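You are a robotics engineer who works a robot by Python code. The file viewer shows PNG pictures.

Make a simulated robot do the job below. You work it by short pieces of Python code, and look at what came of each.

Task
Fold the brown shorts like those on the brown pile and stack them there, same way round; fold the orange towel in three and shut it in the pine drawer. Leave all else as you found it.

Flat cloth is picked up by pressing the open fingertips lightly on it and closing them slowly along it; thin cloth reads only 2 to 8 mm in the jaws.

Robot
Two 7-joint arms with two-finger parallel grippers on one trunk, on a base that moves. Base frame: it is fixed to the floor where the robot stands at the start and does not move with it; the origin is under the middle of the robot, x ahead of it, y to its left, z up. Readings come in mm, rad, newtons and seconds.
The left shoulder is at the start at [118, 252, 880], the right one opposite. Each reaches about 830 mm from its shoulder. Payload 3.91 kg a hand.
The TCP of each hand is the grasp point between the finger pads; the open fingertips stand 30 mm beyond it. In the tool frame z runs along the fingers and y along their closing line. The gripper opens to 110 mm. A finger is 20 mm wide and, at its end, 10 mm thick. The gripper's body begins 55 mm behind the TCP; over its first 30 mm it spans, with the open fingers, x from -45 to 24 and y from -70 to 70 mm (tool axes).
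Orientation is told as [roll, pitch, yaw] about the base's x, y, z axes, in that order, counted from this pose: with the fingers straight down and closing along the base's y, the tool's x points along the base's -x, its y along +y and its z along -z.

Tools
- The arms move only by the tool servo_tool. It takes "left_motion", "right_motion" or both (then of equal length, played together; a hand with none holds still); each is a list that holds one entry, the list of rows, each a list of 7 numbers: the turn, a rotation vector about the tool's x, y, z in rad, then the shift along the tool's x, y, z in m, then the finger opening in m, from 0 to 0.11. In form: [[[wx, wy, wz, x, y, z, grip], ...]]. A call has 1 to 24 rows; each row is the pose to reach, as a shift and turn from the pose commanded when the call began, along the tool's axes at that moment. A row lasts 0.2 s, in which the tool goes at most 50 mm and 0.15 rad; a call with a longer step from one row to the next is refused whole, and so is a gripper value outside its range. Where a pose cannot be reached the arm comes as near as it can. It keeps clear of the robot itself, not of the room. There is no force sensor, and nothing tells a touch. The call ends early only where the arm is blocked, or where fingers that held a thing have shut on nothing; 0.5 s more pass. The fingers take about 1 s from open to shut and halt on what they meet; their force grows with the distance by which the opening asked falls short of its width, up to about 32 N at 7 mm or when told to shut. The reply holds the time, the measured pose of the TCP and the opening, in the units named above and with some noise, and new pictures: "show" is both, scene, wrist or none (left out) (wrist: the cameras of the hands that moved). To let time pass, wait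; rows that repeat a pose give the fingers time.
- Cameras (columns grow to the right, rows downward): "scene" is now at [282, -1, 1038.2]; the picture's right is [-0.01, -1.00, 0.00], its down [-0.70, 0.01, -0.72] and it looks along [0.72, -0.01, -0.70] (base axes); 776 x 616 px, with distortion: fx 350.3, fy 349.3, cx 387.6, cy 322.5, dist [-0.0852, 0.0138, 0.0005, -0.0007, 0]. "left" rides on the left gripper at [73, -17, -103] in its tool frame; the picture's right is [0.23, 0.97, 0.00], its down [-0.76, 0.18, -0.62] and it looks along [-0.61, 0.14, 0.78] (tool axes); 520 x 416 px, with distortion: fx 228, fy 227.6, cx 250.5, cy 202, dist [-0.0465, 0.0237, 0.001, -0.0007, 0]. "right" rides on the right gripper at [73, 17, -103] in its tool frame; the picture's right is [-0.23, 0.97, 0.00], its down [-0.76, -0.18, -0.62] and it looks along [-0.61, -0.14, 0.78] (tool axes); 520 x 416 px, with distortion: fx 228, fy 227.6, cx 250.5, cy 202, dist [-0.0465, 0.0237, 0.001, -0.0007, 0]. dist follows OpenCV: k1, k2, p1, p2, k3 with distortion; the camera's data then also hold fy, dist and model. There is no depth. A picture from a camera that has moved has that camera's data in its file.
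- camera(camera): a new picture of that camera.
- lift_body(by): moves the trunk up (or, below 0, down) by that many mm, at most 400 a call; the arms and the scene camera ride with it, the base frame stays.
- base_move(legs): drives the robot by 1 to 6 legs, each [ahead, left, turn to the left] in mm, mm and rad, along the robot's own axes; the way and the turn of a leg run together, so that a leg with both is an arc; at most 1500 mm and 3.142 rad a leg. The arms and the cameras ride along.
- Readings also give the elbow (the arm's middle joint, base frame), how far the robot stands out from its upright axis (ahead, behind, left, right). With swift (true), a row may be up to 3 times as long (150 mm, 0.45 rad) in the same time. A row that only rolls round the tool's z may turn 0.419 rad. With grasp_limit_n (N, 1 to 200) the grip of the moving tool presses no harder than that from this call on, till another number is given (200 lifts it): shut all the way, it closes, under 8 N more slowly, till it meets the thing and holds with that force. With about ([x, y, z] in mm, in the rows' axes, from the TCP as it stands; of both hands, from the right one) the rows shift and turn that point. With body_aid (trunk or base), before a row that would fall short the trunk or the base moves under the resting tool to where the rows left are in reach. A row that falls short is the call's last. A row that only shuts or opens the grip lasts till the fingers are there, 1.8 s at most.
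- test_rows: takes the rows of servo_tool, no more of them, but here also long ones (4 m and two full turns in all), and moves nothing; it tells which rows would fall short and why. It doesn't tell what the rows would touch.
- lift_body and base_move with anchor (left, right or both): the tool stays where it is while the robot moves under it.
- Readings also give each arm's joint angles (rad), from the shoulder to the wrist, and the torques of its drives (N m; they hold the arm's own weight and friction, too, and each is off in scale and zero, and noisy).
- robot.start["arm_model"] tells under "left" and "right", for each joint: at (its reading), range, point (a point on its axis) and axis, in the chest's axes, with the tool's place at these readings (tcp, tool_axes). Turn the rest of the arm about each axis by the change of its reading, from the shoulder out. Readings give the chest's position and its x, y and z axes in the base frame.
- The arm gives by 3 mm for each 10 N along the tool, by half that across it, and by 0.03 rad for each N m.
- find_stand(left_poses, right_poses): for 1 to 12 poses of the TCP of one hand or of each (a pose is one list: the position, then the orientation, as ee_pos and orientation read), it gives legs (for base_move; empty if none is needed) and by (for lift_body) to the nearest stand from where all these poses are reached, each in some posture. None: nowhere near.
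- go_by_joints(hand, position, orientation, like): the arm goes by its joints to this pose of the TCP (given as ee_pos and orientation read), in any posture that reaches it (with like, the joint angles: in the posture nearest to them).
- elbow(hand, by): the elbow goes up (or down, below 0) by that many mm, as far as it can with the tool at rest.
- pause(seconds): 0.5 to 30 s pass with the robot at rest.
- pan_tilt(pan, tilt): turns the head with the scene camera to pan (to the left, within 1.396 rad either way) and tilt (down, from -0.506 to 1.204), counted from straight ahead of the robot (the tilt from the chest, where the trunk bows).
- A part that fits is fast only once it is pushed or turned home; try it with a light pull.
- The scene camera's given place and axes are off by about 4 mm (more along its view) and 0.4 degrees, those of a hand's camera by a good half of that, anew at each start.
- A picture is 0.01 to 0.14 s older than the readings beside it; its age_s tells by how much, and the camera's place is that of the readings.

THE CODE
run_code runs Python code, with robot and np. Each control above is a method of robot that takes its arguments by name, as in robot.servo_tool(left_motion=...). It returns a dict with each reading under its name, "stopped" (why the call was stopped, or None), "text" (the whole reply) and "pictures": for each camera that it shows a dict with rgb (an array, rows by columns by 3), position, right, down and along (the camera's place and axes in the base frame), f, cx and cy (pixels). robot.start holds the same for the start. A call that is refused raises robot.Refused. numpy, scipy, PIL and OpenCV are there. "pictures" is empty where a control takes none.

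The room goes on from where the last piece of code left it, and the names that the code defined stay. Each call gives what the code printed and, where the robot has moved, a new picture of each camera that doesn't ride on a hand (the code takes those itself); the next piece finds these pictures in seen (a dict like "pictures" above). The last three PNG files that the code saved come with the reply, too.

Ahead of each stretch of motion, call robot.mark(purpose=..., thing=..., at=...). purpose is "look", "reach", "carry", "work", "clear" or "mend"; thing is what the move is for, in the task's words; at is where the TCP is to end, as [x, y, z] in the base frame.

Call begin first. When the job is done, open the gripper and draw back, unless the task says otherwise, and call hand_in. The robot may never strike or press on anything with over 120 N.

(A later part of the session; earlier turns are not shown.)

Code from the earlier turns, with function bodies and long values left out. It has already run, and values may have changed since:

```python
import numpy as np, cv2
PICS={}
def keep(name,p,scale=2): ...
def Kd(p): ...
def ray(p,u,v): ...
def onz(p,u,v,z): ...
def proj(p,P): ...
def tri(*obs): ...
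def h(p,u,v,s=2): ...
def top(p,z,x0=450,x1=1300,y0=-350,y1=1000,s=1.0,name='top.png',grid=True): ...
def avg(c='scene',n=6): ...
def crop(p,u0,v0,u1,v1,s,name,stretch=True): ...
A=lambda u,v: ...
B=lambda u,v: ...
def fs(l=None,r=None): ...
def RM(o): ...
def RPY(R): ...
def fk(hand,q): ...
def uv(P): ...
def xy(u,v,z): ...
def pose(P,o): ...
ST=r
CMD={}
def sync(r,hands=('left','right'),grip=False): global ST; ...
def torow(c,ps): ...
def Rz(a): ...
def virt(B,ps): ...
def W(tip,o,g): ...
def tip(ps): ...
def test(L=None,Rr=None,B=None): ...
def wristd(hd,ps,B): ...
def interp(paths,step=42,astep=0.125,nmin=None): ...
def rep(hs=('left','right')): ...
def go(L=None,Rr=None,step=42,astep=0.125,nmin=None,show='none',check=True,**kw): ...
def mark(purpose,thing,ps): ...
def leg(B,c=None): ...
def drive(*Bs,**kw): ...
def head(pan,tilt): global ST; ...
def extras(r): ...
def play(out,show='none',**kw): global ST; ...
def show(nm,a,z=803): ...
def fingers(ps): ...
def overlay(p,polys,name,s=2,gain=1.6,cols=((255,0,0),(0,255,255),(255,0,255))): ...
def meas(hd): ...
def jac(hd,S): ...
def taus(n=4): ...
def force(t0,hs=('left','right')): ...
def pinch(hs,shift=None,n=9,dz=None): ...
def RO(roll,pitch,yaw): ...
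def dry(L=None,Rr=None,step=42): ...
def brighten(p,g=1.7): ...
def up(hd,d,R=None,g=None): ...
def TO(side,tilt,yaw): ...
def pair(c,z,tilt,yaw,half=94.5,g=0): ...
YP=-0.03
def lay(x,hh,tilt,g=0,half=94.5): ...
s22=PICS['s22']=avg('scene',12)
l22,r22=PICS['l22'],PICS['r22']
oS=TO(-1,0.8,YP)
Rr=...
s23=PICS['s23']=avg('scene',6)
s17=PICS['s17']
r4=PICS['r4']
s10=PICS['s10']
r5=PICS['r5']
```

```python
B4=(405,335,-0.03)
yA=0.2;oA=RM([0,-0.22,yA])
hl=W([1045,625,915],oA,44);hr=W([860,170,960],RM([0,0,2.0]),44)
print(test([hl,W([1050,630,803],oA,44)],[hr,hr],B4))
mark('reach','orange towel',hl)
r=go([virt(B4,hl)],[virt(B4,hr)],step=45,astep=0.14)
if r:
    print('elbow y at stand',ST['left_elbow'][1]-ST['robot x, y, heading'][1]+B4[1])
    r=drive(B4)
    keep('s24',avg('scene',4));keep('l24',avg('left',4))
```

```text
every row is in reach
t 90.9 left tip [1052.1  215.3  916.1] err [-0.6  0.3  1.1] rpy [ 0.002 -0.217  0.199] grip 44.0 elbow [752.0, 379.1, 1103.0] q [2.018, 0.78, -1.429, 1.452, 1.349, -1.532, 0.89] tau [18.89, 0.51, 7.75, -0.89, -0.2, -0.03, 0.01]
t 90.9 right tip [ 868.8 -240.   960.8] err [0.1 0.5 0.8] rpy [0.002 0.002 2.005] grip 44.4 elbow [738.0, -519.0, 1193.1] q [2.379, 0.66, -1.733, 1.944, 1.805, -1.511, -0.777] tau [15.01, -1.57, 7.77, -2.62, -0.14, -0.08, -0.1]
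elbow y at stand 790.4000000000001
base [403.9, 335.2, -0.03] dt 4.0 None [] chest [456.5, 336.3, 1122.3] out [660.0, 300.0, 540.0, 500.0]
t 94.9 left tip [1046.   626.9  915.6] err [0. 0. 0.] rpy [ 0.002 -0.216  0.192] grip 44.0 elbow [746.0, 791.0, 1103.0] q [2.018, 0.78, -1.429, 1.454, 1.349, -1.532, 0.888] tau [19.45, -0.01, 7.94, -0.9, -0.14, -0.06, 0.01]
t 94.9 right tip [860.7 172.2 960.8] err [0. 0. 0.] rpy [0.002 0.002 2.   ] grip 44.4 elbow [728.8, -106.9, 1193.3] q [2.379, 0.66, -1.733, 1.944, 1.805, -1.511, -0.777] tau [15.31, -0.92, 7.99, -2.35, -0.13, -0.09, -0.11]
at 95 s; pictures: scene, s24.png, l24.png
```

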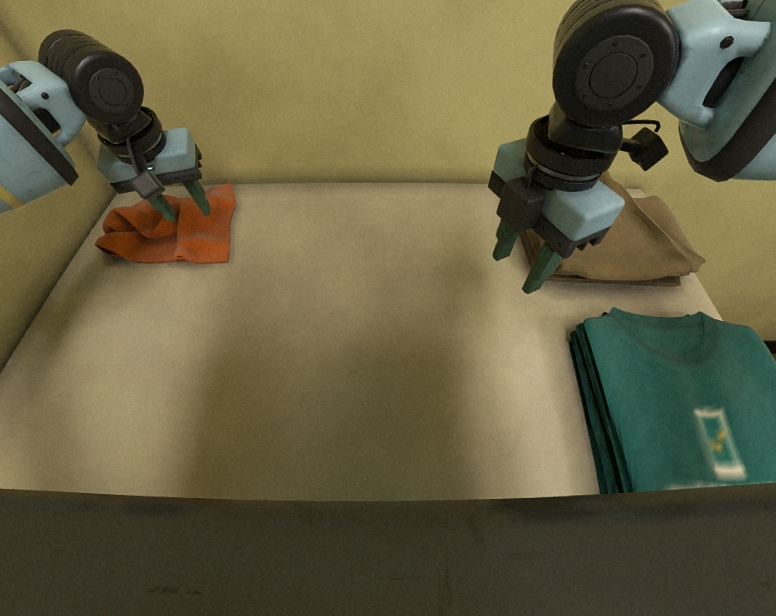

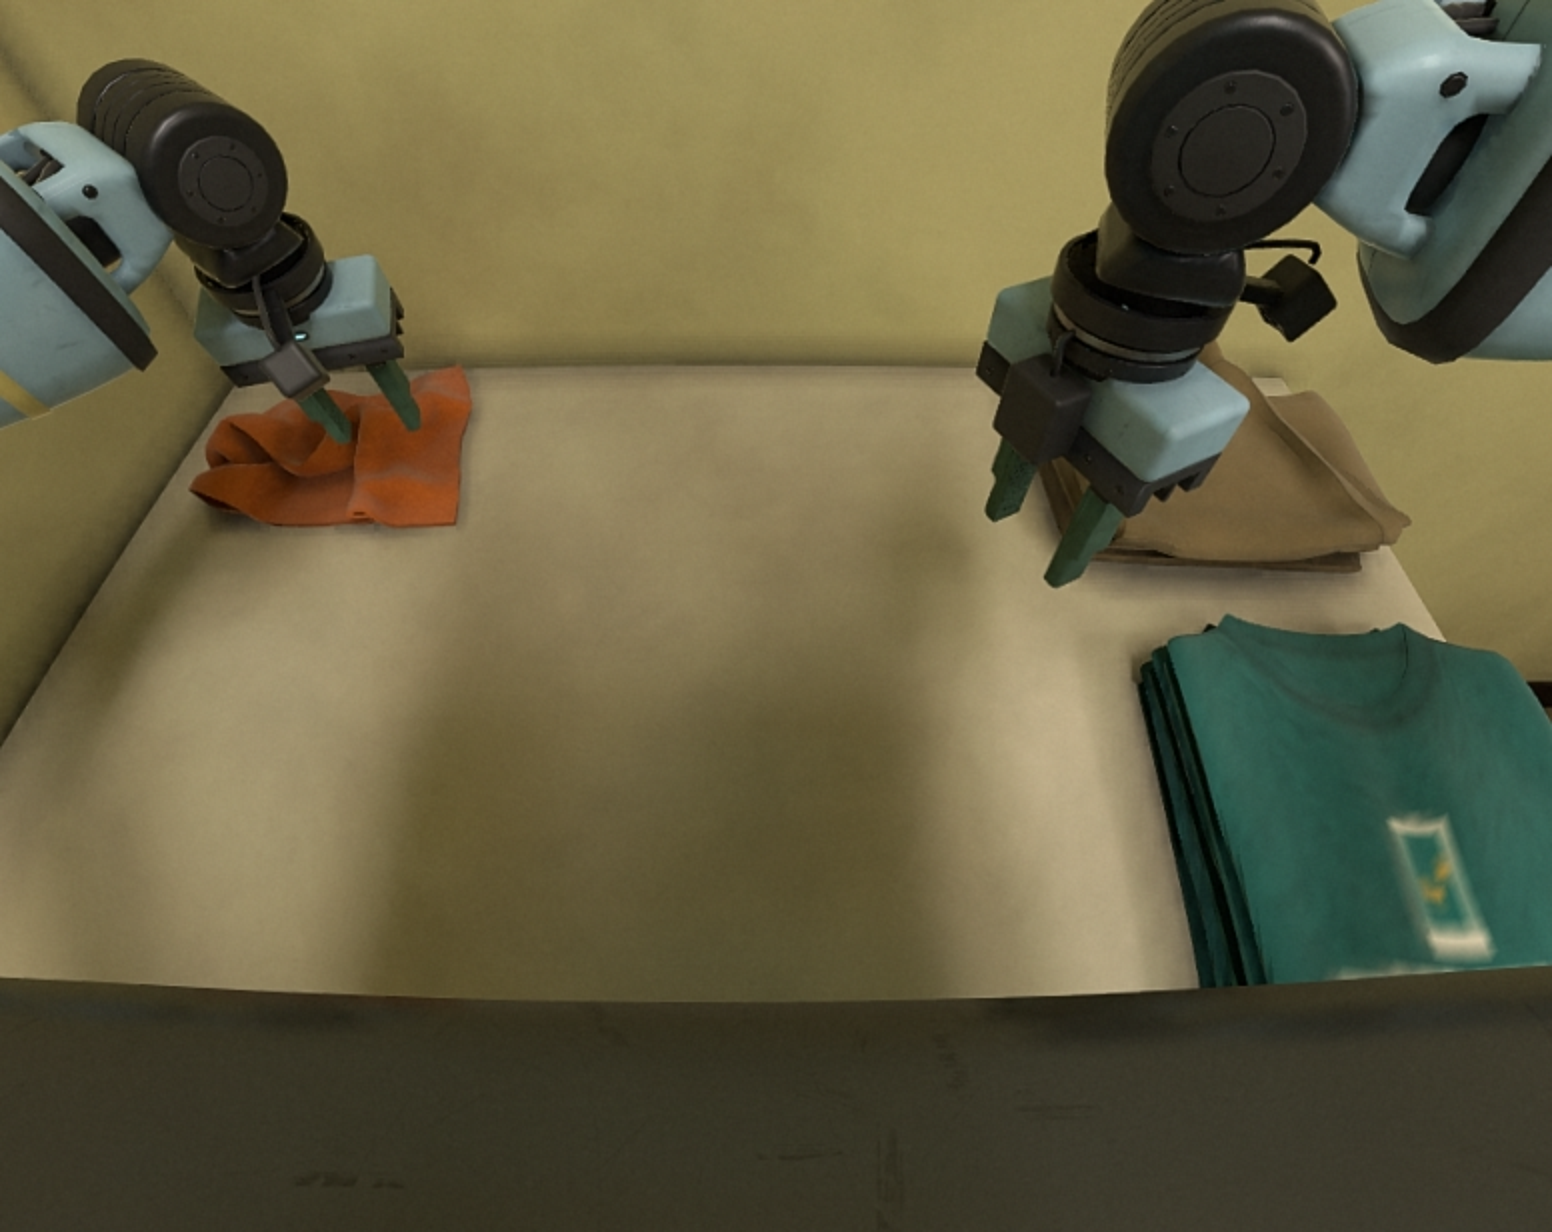

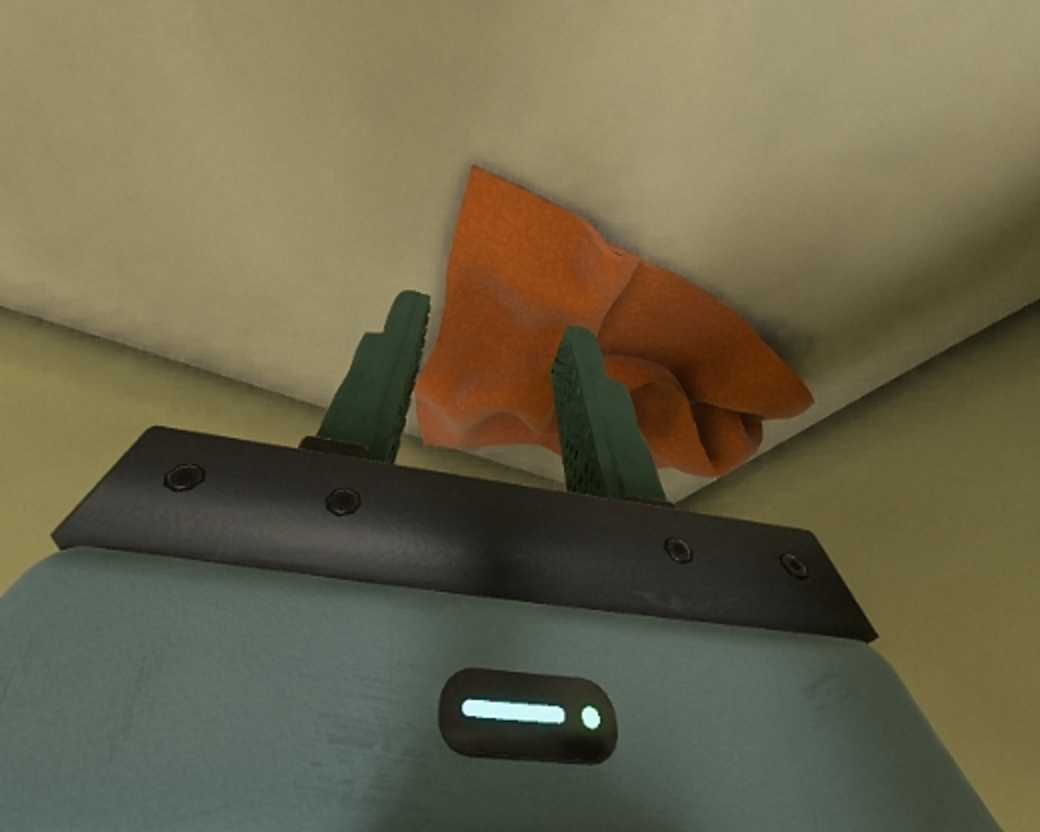

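```python
s24,l24=PICS['s24'],PICS['l24']
show('A',[h(s24,456,524),h(l24,473,165)],804)
show('B',[h(s24,461,366),h(l24,424,444)],804)
for a in[(455,220),(445,280),(520,186),(570,208)]: print(onz(*h(l24,*a),804))
gA=np.array([1061,629,0.]);oA=RM([0,-0.22,0.12])
overlay(l24,[fingers(W(gA+[0,0,805],oA,40))],'a.png',gain=1.2,cols=((0,255,255),))
```

```text
A (array([1048.56 ,  609.427,  796.19 ]), [3.1, 3.1]) [array([1038.3,  606.5]), array([1047.7,  606.8])]
B (array([1263.326,  648.75 ,  817.906]), [3.6, 3.6]) [array([1277.2,  656.1]), array([1290.8,  653.7])]
[1078.304  608.405  804.   ]
[1116.882  615.689  804.   ]
[1047.319  631.726  804.   ]
[1046.641  659.791  804.   ]
at 95 s; pictures: a.png
```

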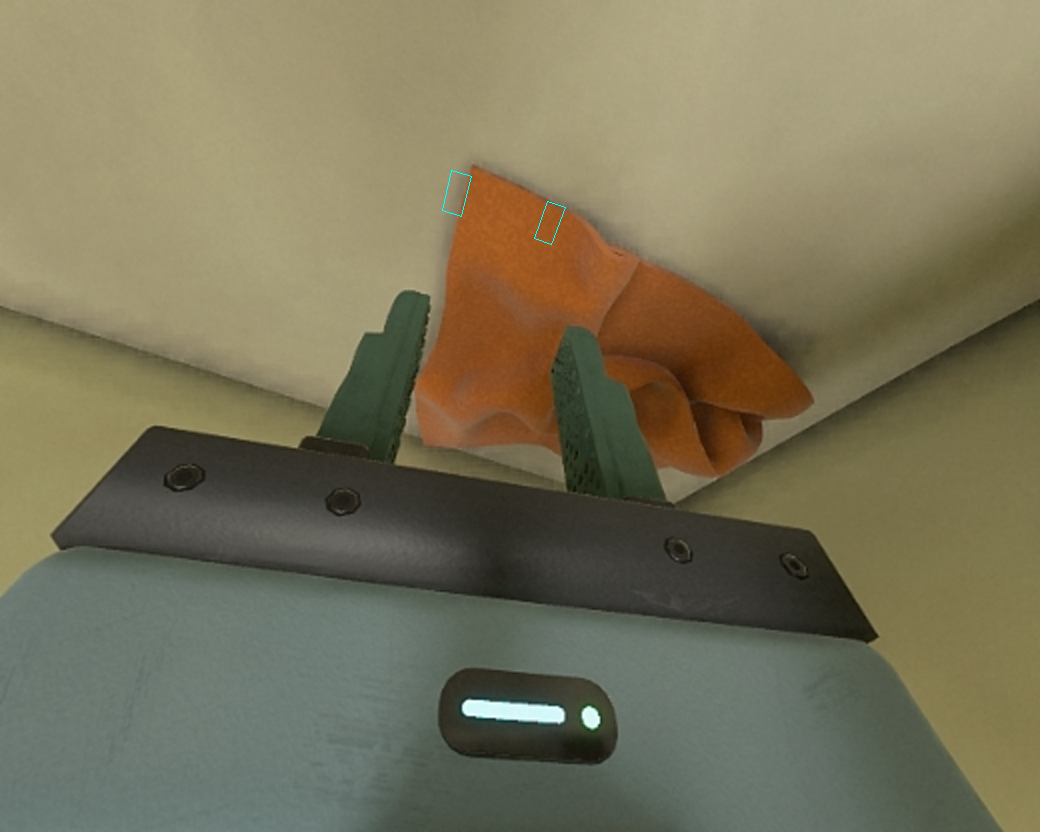

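```python
gA=np.array([1065,634,0.]);oA=RM([0,-0.22,0.08])
L=[W(gA+[-3,0,850],oA,38),W(gA+[0,0,818],oA,38),W(gA+[0,0,802.5],oA,38)]
mark('reach','orange towel',L[-1])
r=go(L,None,step=[35,20,6])
keep('l25',avg('left',2))
def pinch2(hs,n=6,dz=None):
    "slow close; the tiny slide keeps the rows at 0.2 s"
    out={}
    for hd in hs:
        p,R,g=CMD[hd];z=np.array([0,0,0 if dz is None else dz[hd]])
        out[hd]=[(p+z*min(1,k/2),R,g*(1-k/n)) for k in range(1,n+1)]
        out[hd]+=[out[hd][-1]]
    r=play(out)
    if r['stopped']: r=play({hd:[(CMD[hd][0]+[0,0,-1.5],CMD[hd][1],0)]*2 for hd in hs})
    return r
e=ST['left_ee_pos'][2]-CMD['left'][0][2]
if 0.8<e<7:
    r=pinch2(['left'],7,{'left':float(np.clip(e-2.8,-2,3))})
    keep('l26',avg('left',2))
```

```text
t 96.9 left tip [1065.7  632.2  807.9] err [ 0.4 -2.   5.3] rpy [ 0.005 -0.229  0.082] grip 37.7 elbow [749.9, 777.9, 1055.9] q [1.848, 0.733, -1.478, 1.311, 1.271, -1.302, 0.723] tau [14.78, 0.8, 5.09, -0.82, 0.08, -0.24, 0.03]
t 99.5 left tip [1065.3  632.4  808.4] err [ 0.1 -1.7  3.3] rpy [ 0.003 -0.227  0.082] grip 4.4 elbow [749.1, 779.1, 1055.9] q [1.848, 0.737, -1.475, 1.316, 1.271, -1.306, 0.723] tau [16.95, 1.0, 6.02, -0.71, 0.04, 0.0, -0.01]
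at 100 s; pictures: scene, l25.png, l26.png
```

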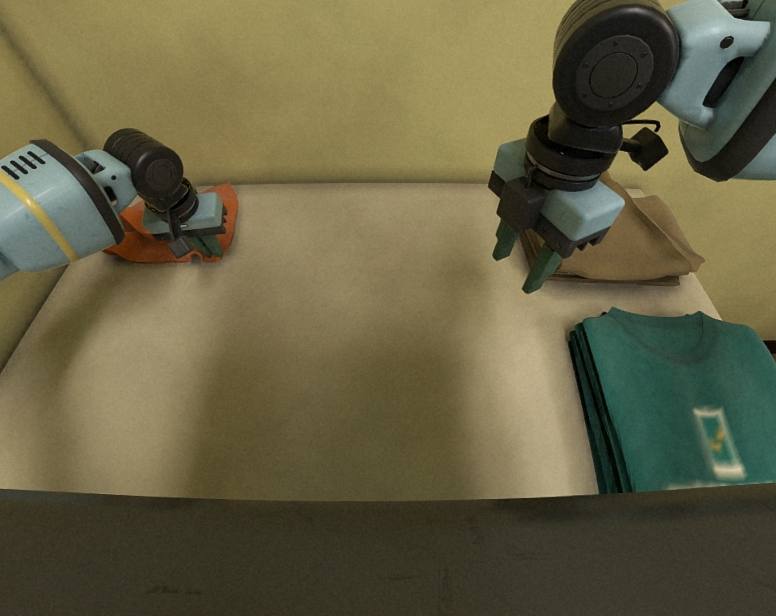

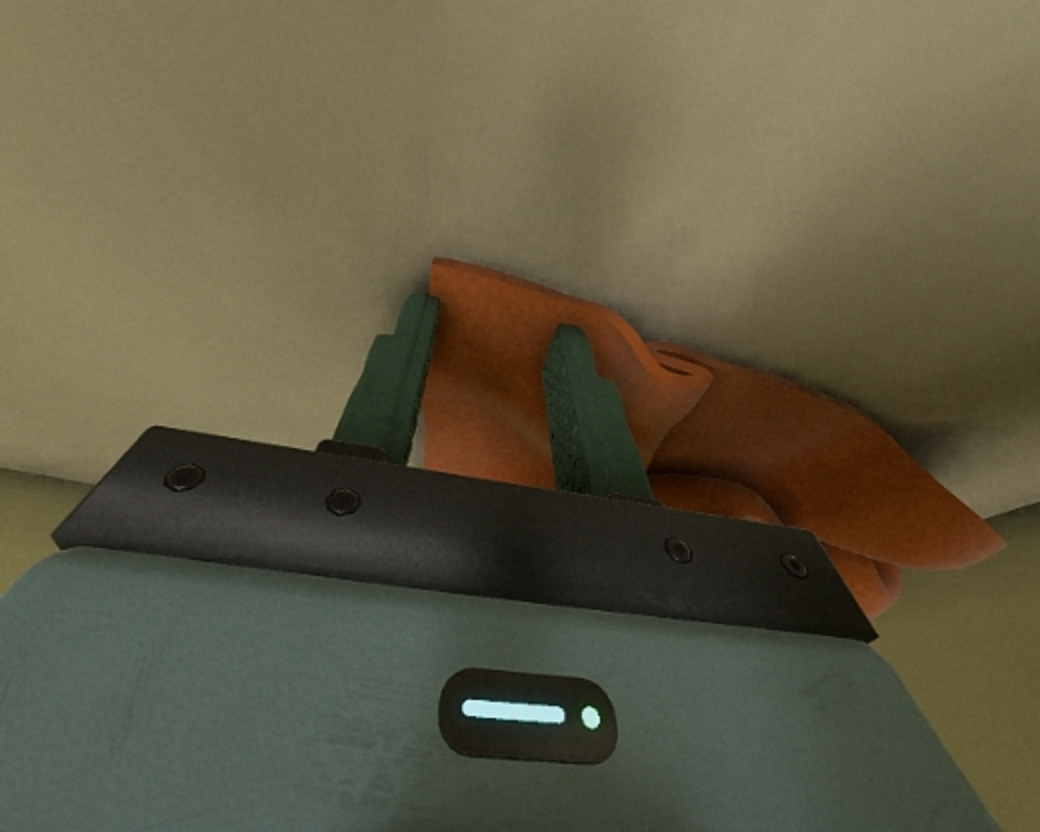

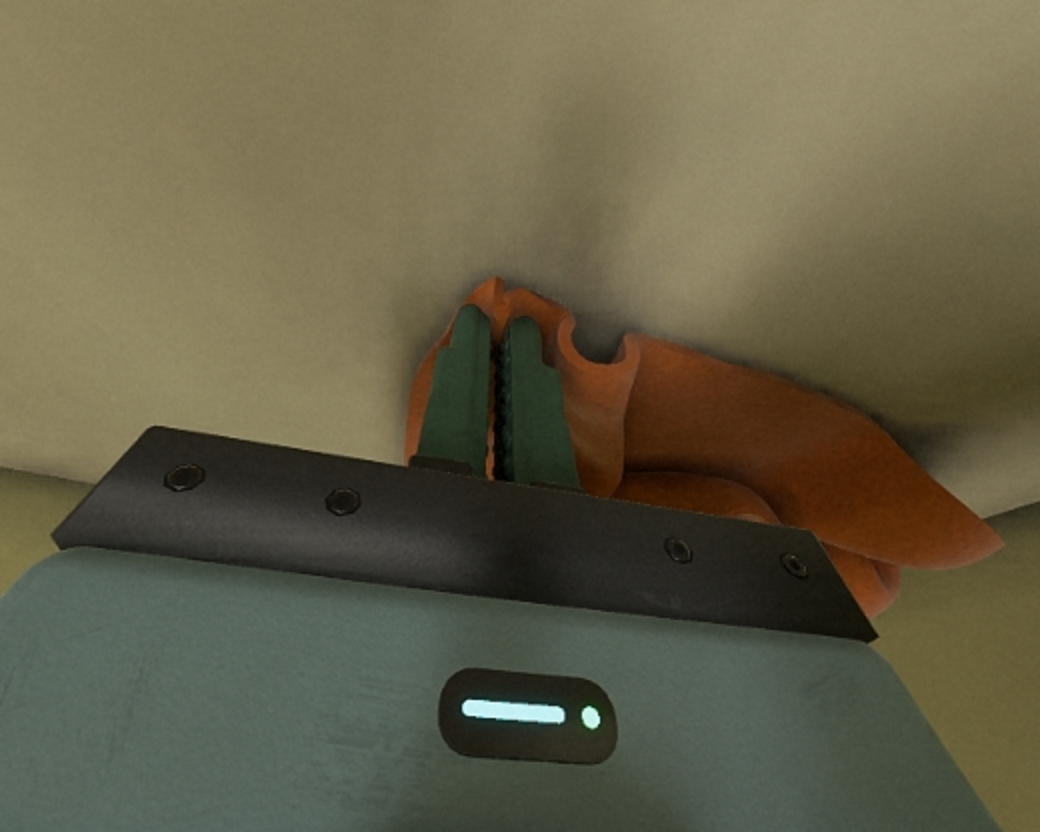

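```python
L=[W([1055,622,828],RM([0,-0.22,0.05]),0),W([950,520,835],RM([0,-0.15,-0.2]),0),W([840,465,835],RM([0,-0.08,-0.5]),0),W([735,445,832],RM([0,0,-0.75]),0)]
mark('work','orange towel',L[-1])
r=go(L,None,step=[14,32,32,26])
keep('s27',avg('scene',3));keep('l27',avg('left',2))
```

```text
t 103.0 left tip [734.8 443.7 831.7] err [-0.3 -1.3 -0.3] rpy [ 0.002 -0.002 -0.749] grip 4.1 elbow [765.1, 751.0, 1049.0] q [1.848, 0.637, -1.581, 2.375, 1.339, -1.602, 1.019] tau [13.69, 0.29, 6.68, 0.13, 0.1, -0.12, -0.09]
at 103 s; pictures: scene, s27.png, l27.png
```

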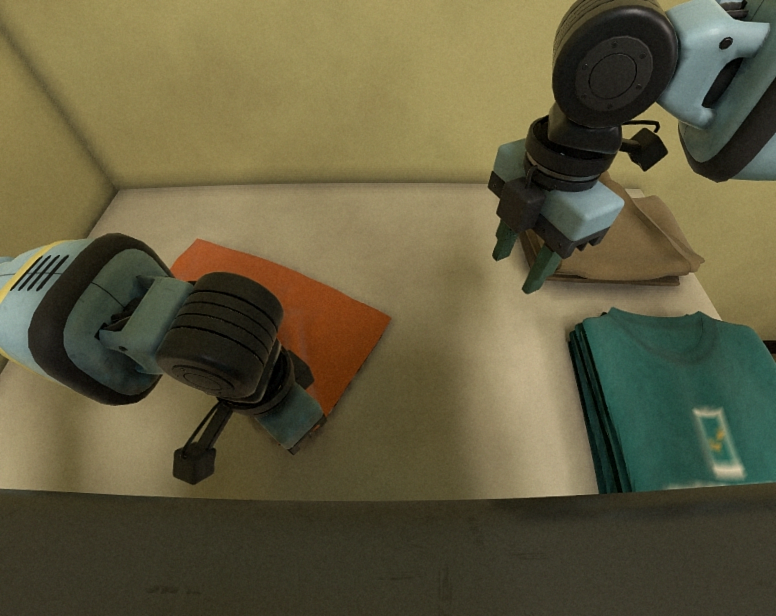

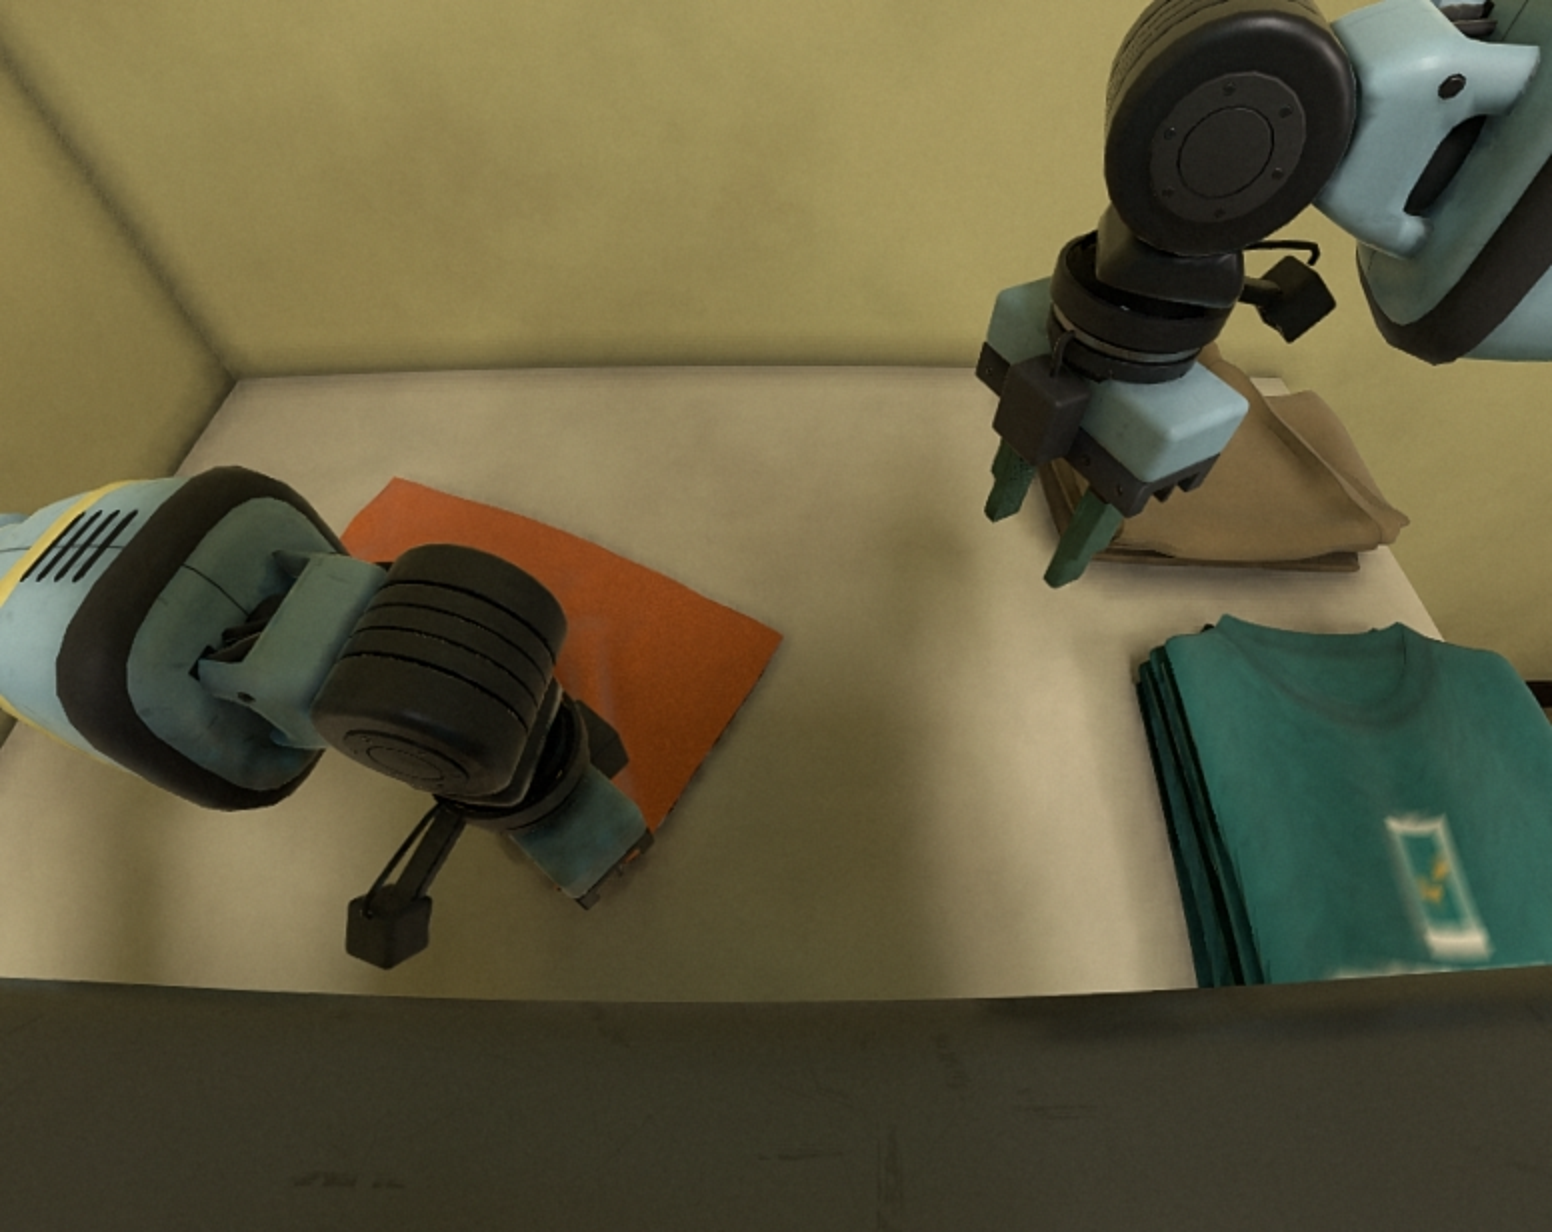

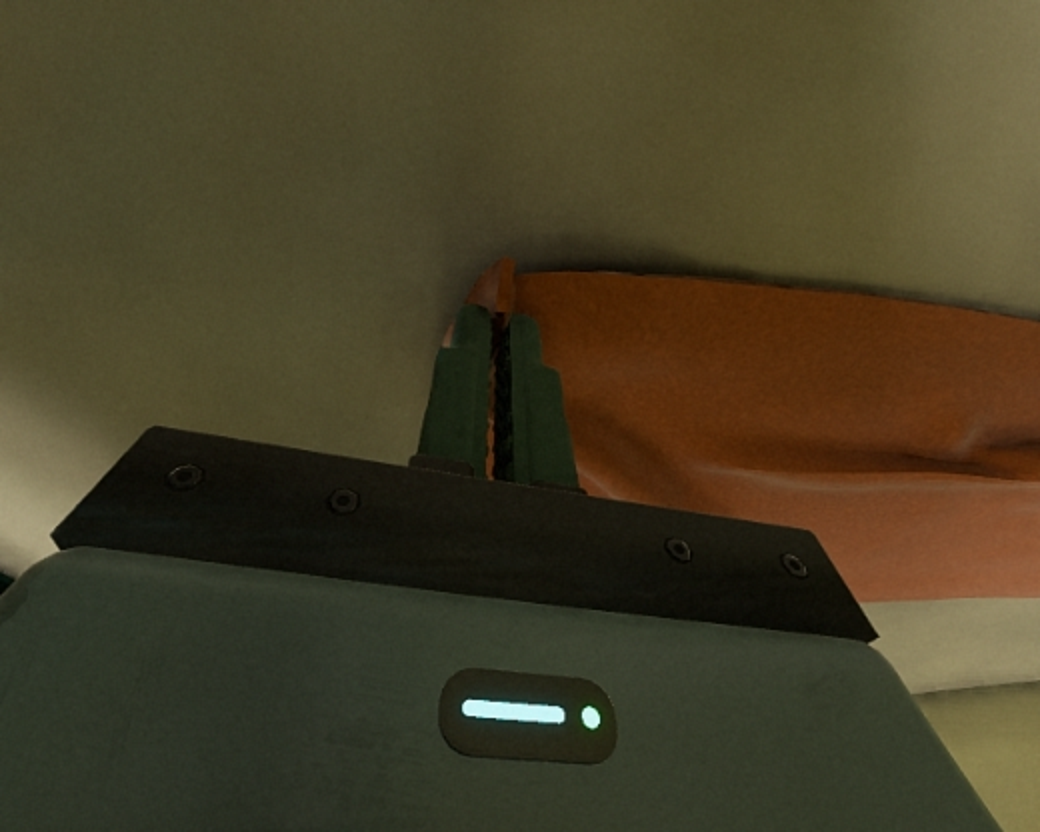

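```python
s27=PICS['s27']
Bc=onz(*h(s27,783,637),804);Cc=onz(*h(s27,394,478),804);E=onz(*h(s27,680,800),804);E2=onz(*h(s27,700,597),804)
Ac=tip(meas('left'))
print(Bc,Cc,E,E2,np.linalg.norm(Bc-Cc),np.linalg.norm(Bc-Ac),np.arctan2(*(Bc-E)[1::-1]),np.arctan2(*(E2-Bc)[1::-1]))
top(brighten(s27,1.3),804,x0=600,x1=1280,y0=200,y1=950,s=1.5,name='top.png');
```

```text
[905.036 313.668 804.   ] [1103.076  682.185  804.   ] [771.54  390.636 804.   ] [947.171 380.773 804.   ] 418.35909631681716 216.01374346206836 -0.5230026886801138 1.0101175529027207
at 103 s; pictures: top.png
```

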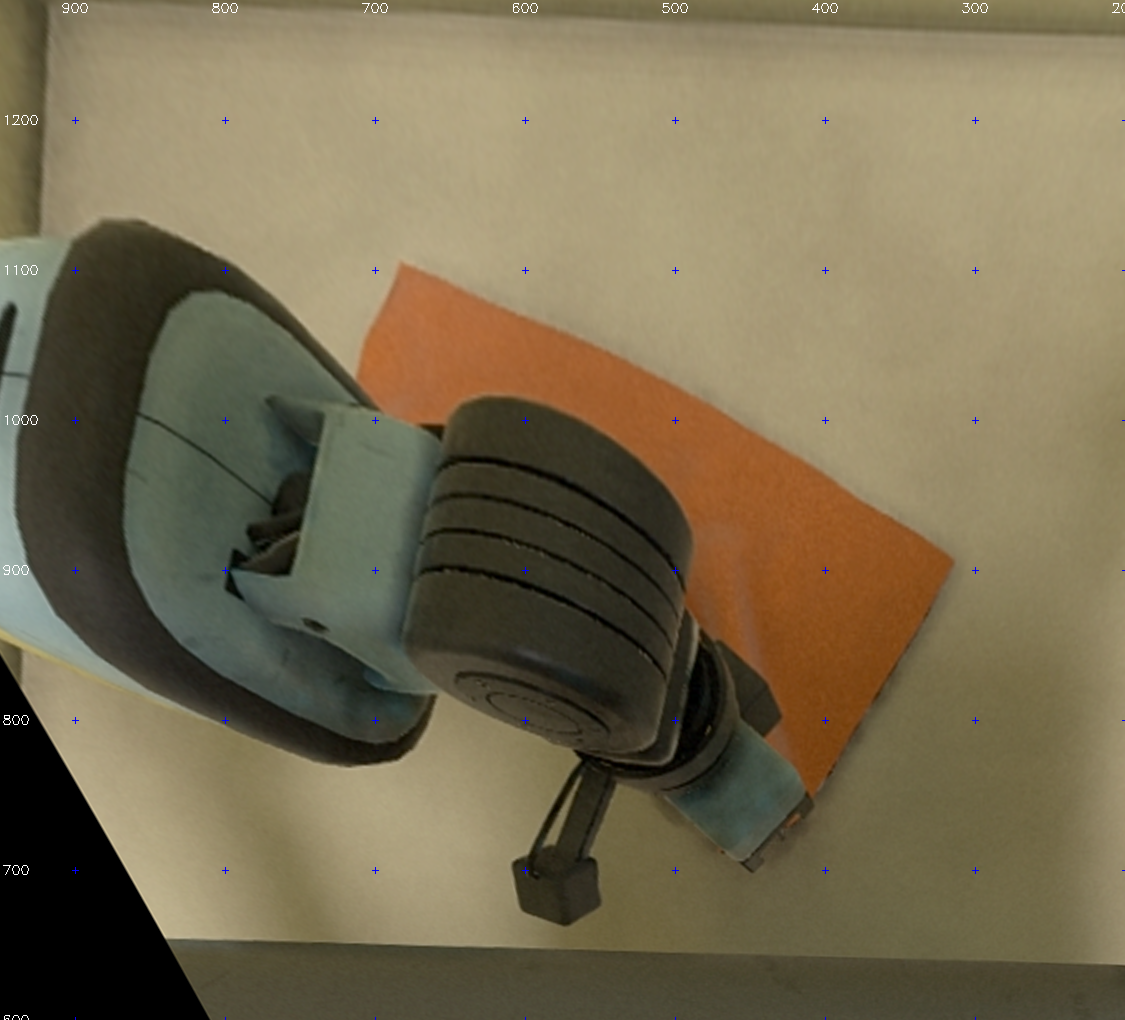

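```python
yB=1.02;oB=TO(-1,0,yB);gB=np.array([903,346,0.])
Rr=[W(gB+[0,-25,890],TO(-1,0,0.9),38),W(gB+[0,0,845],oB,38)]
mark('reach','orange towel',W(gB+[0,0,803],oB,38))
r=go(None,Rr,step=[40,28])
r28=avg('right',3);PICS['r28']=r28
overlay(r28,[fingers(W(gB+[0,0,802],oB,38))],'a.png',gain=1.2,cols=((0,255,255),))
```

```text
t 104.9 right tip [902.7 345.1 844.7] err [-0.2 -0.9 -0.3] rpy [ 0.003 -0.004  2.59 ] grip 37.4 elbow [798.0, 62.1, 1124.9] q [2.128, 0.117, -1.789, 1.478, 1.649, -1.368, -1.276] tau [17.95, 0.4, 8.17, -1.11, -0.24, 0.0, -0.04]
at 105 s; pictures: scene, a.png
```

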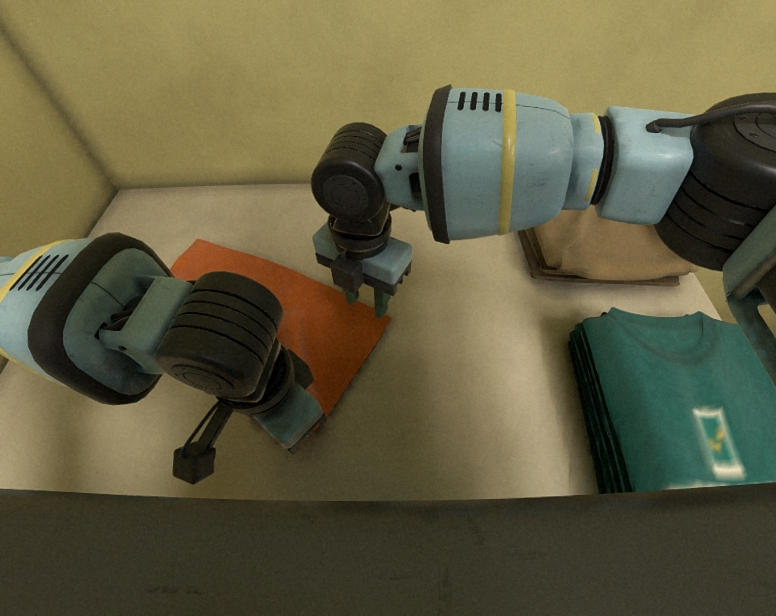

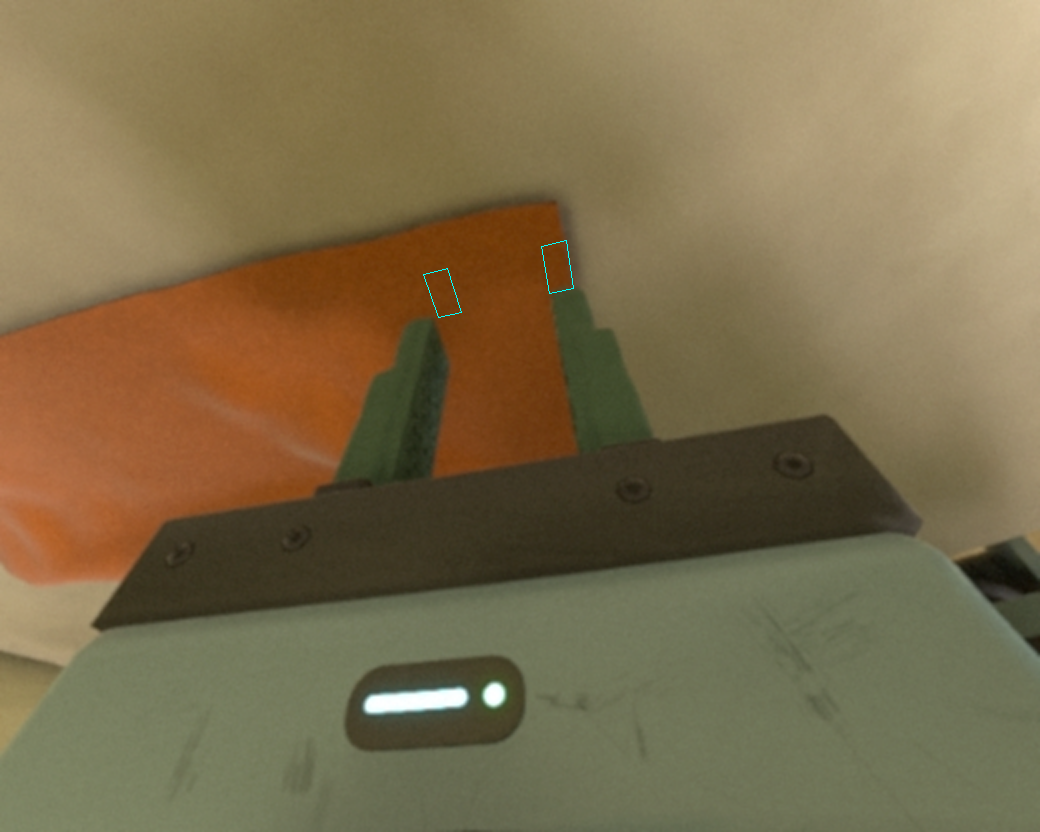

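```python
Bh=onz(*h(r28,557,202),802);print(Bh)
dl=np.array([np.cos(yB),np.sin(yB),0]);ds=np.array([-np.sin(yB),np.cos(yB),0])
gB=Bh+18*ds+25.5*dl;gB[2]=0;print(gB)
Rr=[W(gB+[0,0,815],oB,38),W(gB+[0,0,799.5],oB,38)]
mark('reach','orange towel',Rr[-1])
r=go(None,Rr,step=[16,6])
e=ST['right_ee_pos'][2]-CMD['right'][0][2]
if 0.6<e<7:
    r=pinch2(['right'],7,{'right':float(np.clip(e-2.8,-2,3))})
keep('r29',avg('right',2))
print(np.linalg.norm(tip(meas('left'))-tip(meas('right'))))
```

```text
[909.594 309.347 802.   ]
[907.602 340.496   0.   ]
t 106.3 right tip [907.2 339.2 801.4] err [-0.3 -1.3  1.9] rpy [ 0.002 -0.002  2.589] grip 37.4 elbow [797.9, 60.9, 1099.0] q [2.051, 0.117, -1.822, 1.445, 1.583, -1.316, -1.293] tau [15.83, -1.03, 6.67, -1.33, -0.23, 0.15, -0.16]
t 114.1 right tip [908.  340.2 801.4] err [ 0.2 -0.5  2.8] rpy [-0.01   0.002  2.588] grip 5.5 elbow [798.0, 60.1, 1098.1] q [2.051, 0.122, -1.822, 1.452, 1.574, -1.307, -1.288] tau [15.19, -0.39, 5.44, -0.63, 0.02, -0.38, -0.1]
204.10879204079842
at 114 s; pictures: scene, r29.png
```

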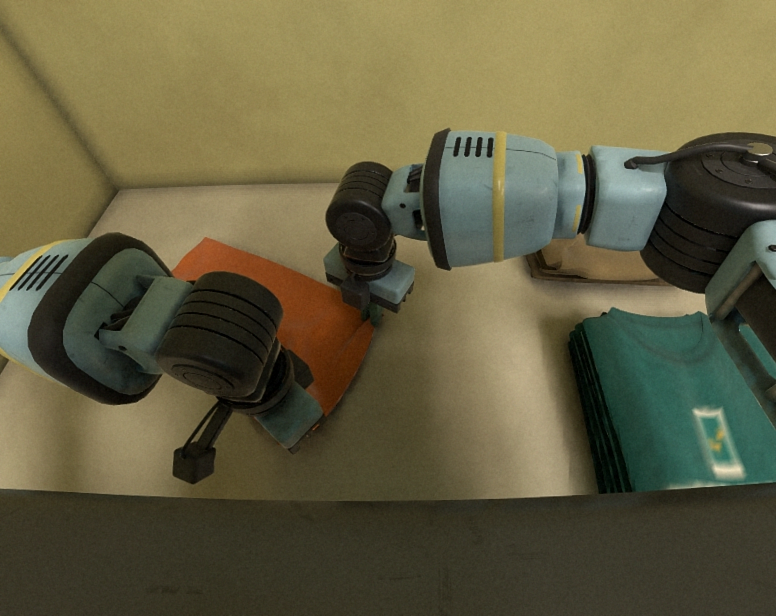

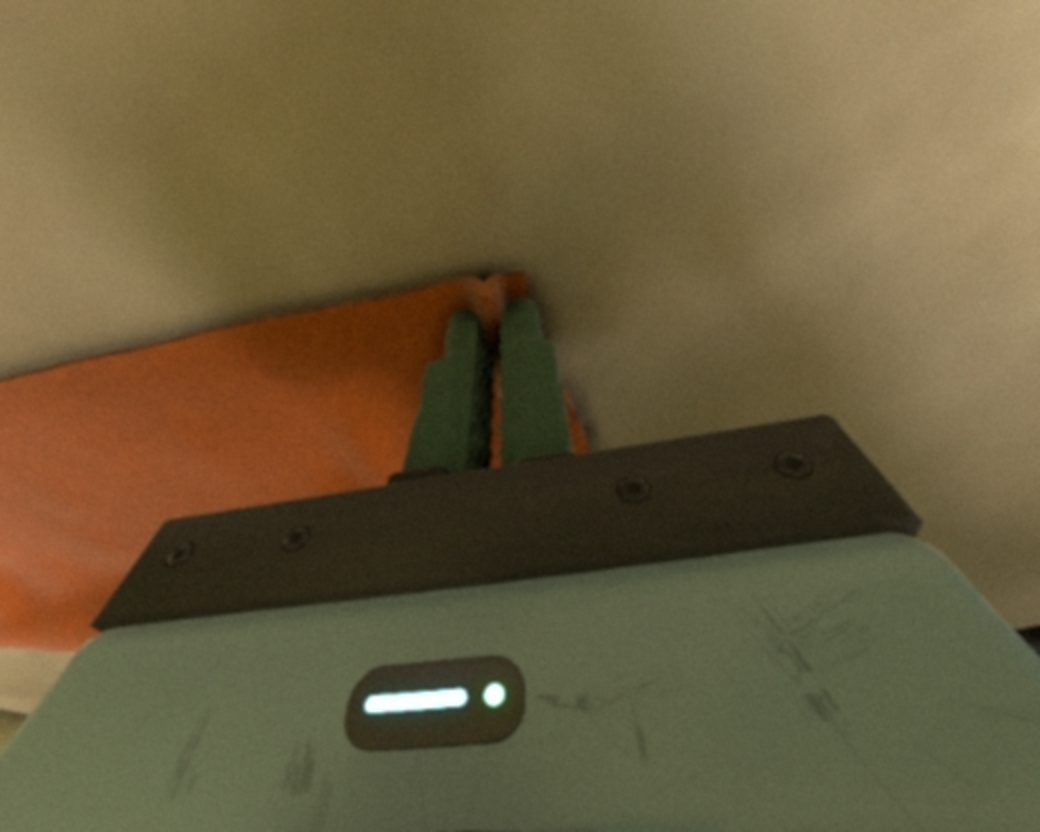

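```python
YT=-0.03;HT=102.5
def tw(x,hh,tilt,g=0,half=None): return pair((x,335-0.03*(x-850)),802+hh,tilt,YT,HT if half is None else half,g)
ps=[pair((828,392),850,0,0.9,102),pair((880,385),950,0.2,0.6,102),pair((970,360),1080,0.55,0.25,102),tw(1070,385,0.9),tw(1110,405,0.95)]
mark('work','orange towel',ps[-1][0])
r=go([p[0] for p in ps],[p[1] for p in ps],step=[20,38,40,38,20],astep=0.13)
keep('s30',avg('scene',3));keep('l30',avg('left',2));keep('r30',avg('right',2))
```

```text
t 118.0 left tip [1112.2  428.1 1207.4] err [-0.8 -1.7  0.5] rpy [ 0.944  0.004 -1.598] grip 4.1 elbow [776.2, 680.0, 1240.0] q [2.48, 0.403, -1.492, 1.405, 1.096, -1.367, -0.538] tau [19.9, 0.25, 7.33, -3.27, -0.82, 0.33, 0.02]
t 118.0 right tip [1106.8  223.6 1207.1] err [-0.1 -1.   0.1] rpy [-0.948  0.005  1.538] grip 5.2 elbow [746.0, -9.9, 1267.9] q [2.585, 0.34, -1.662, 1.367, 1.201, -1.269, -0.473] tau [18.66, 0.12, 7.68, -3.64, -1.01, 0.39, -0.11]
at 121 s; pictures: scene, s30.png, l30.png, r30.png
```

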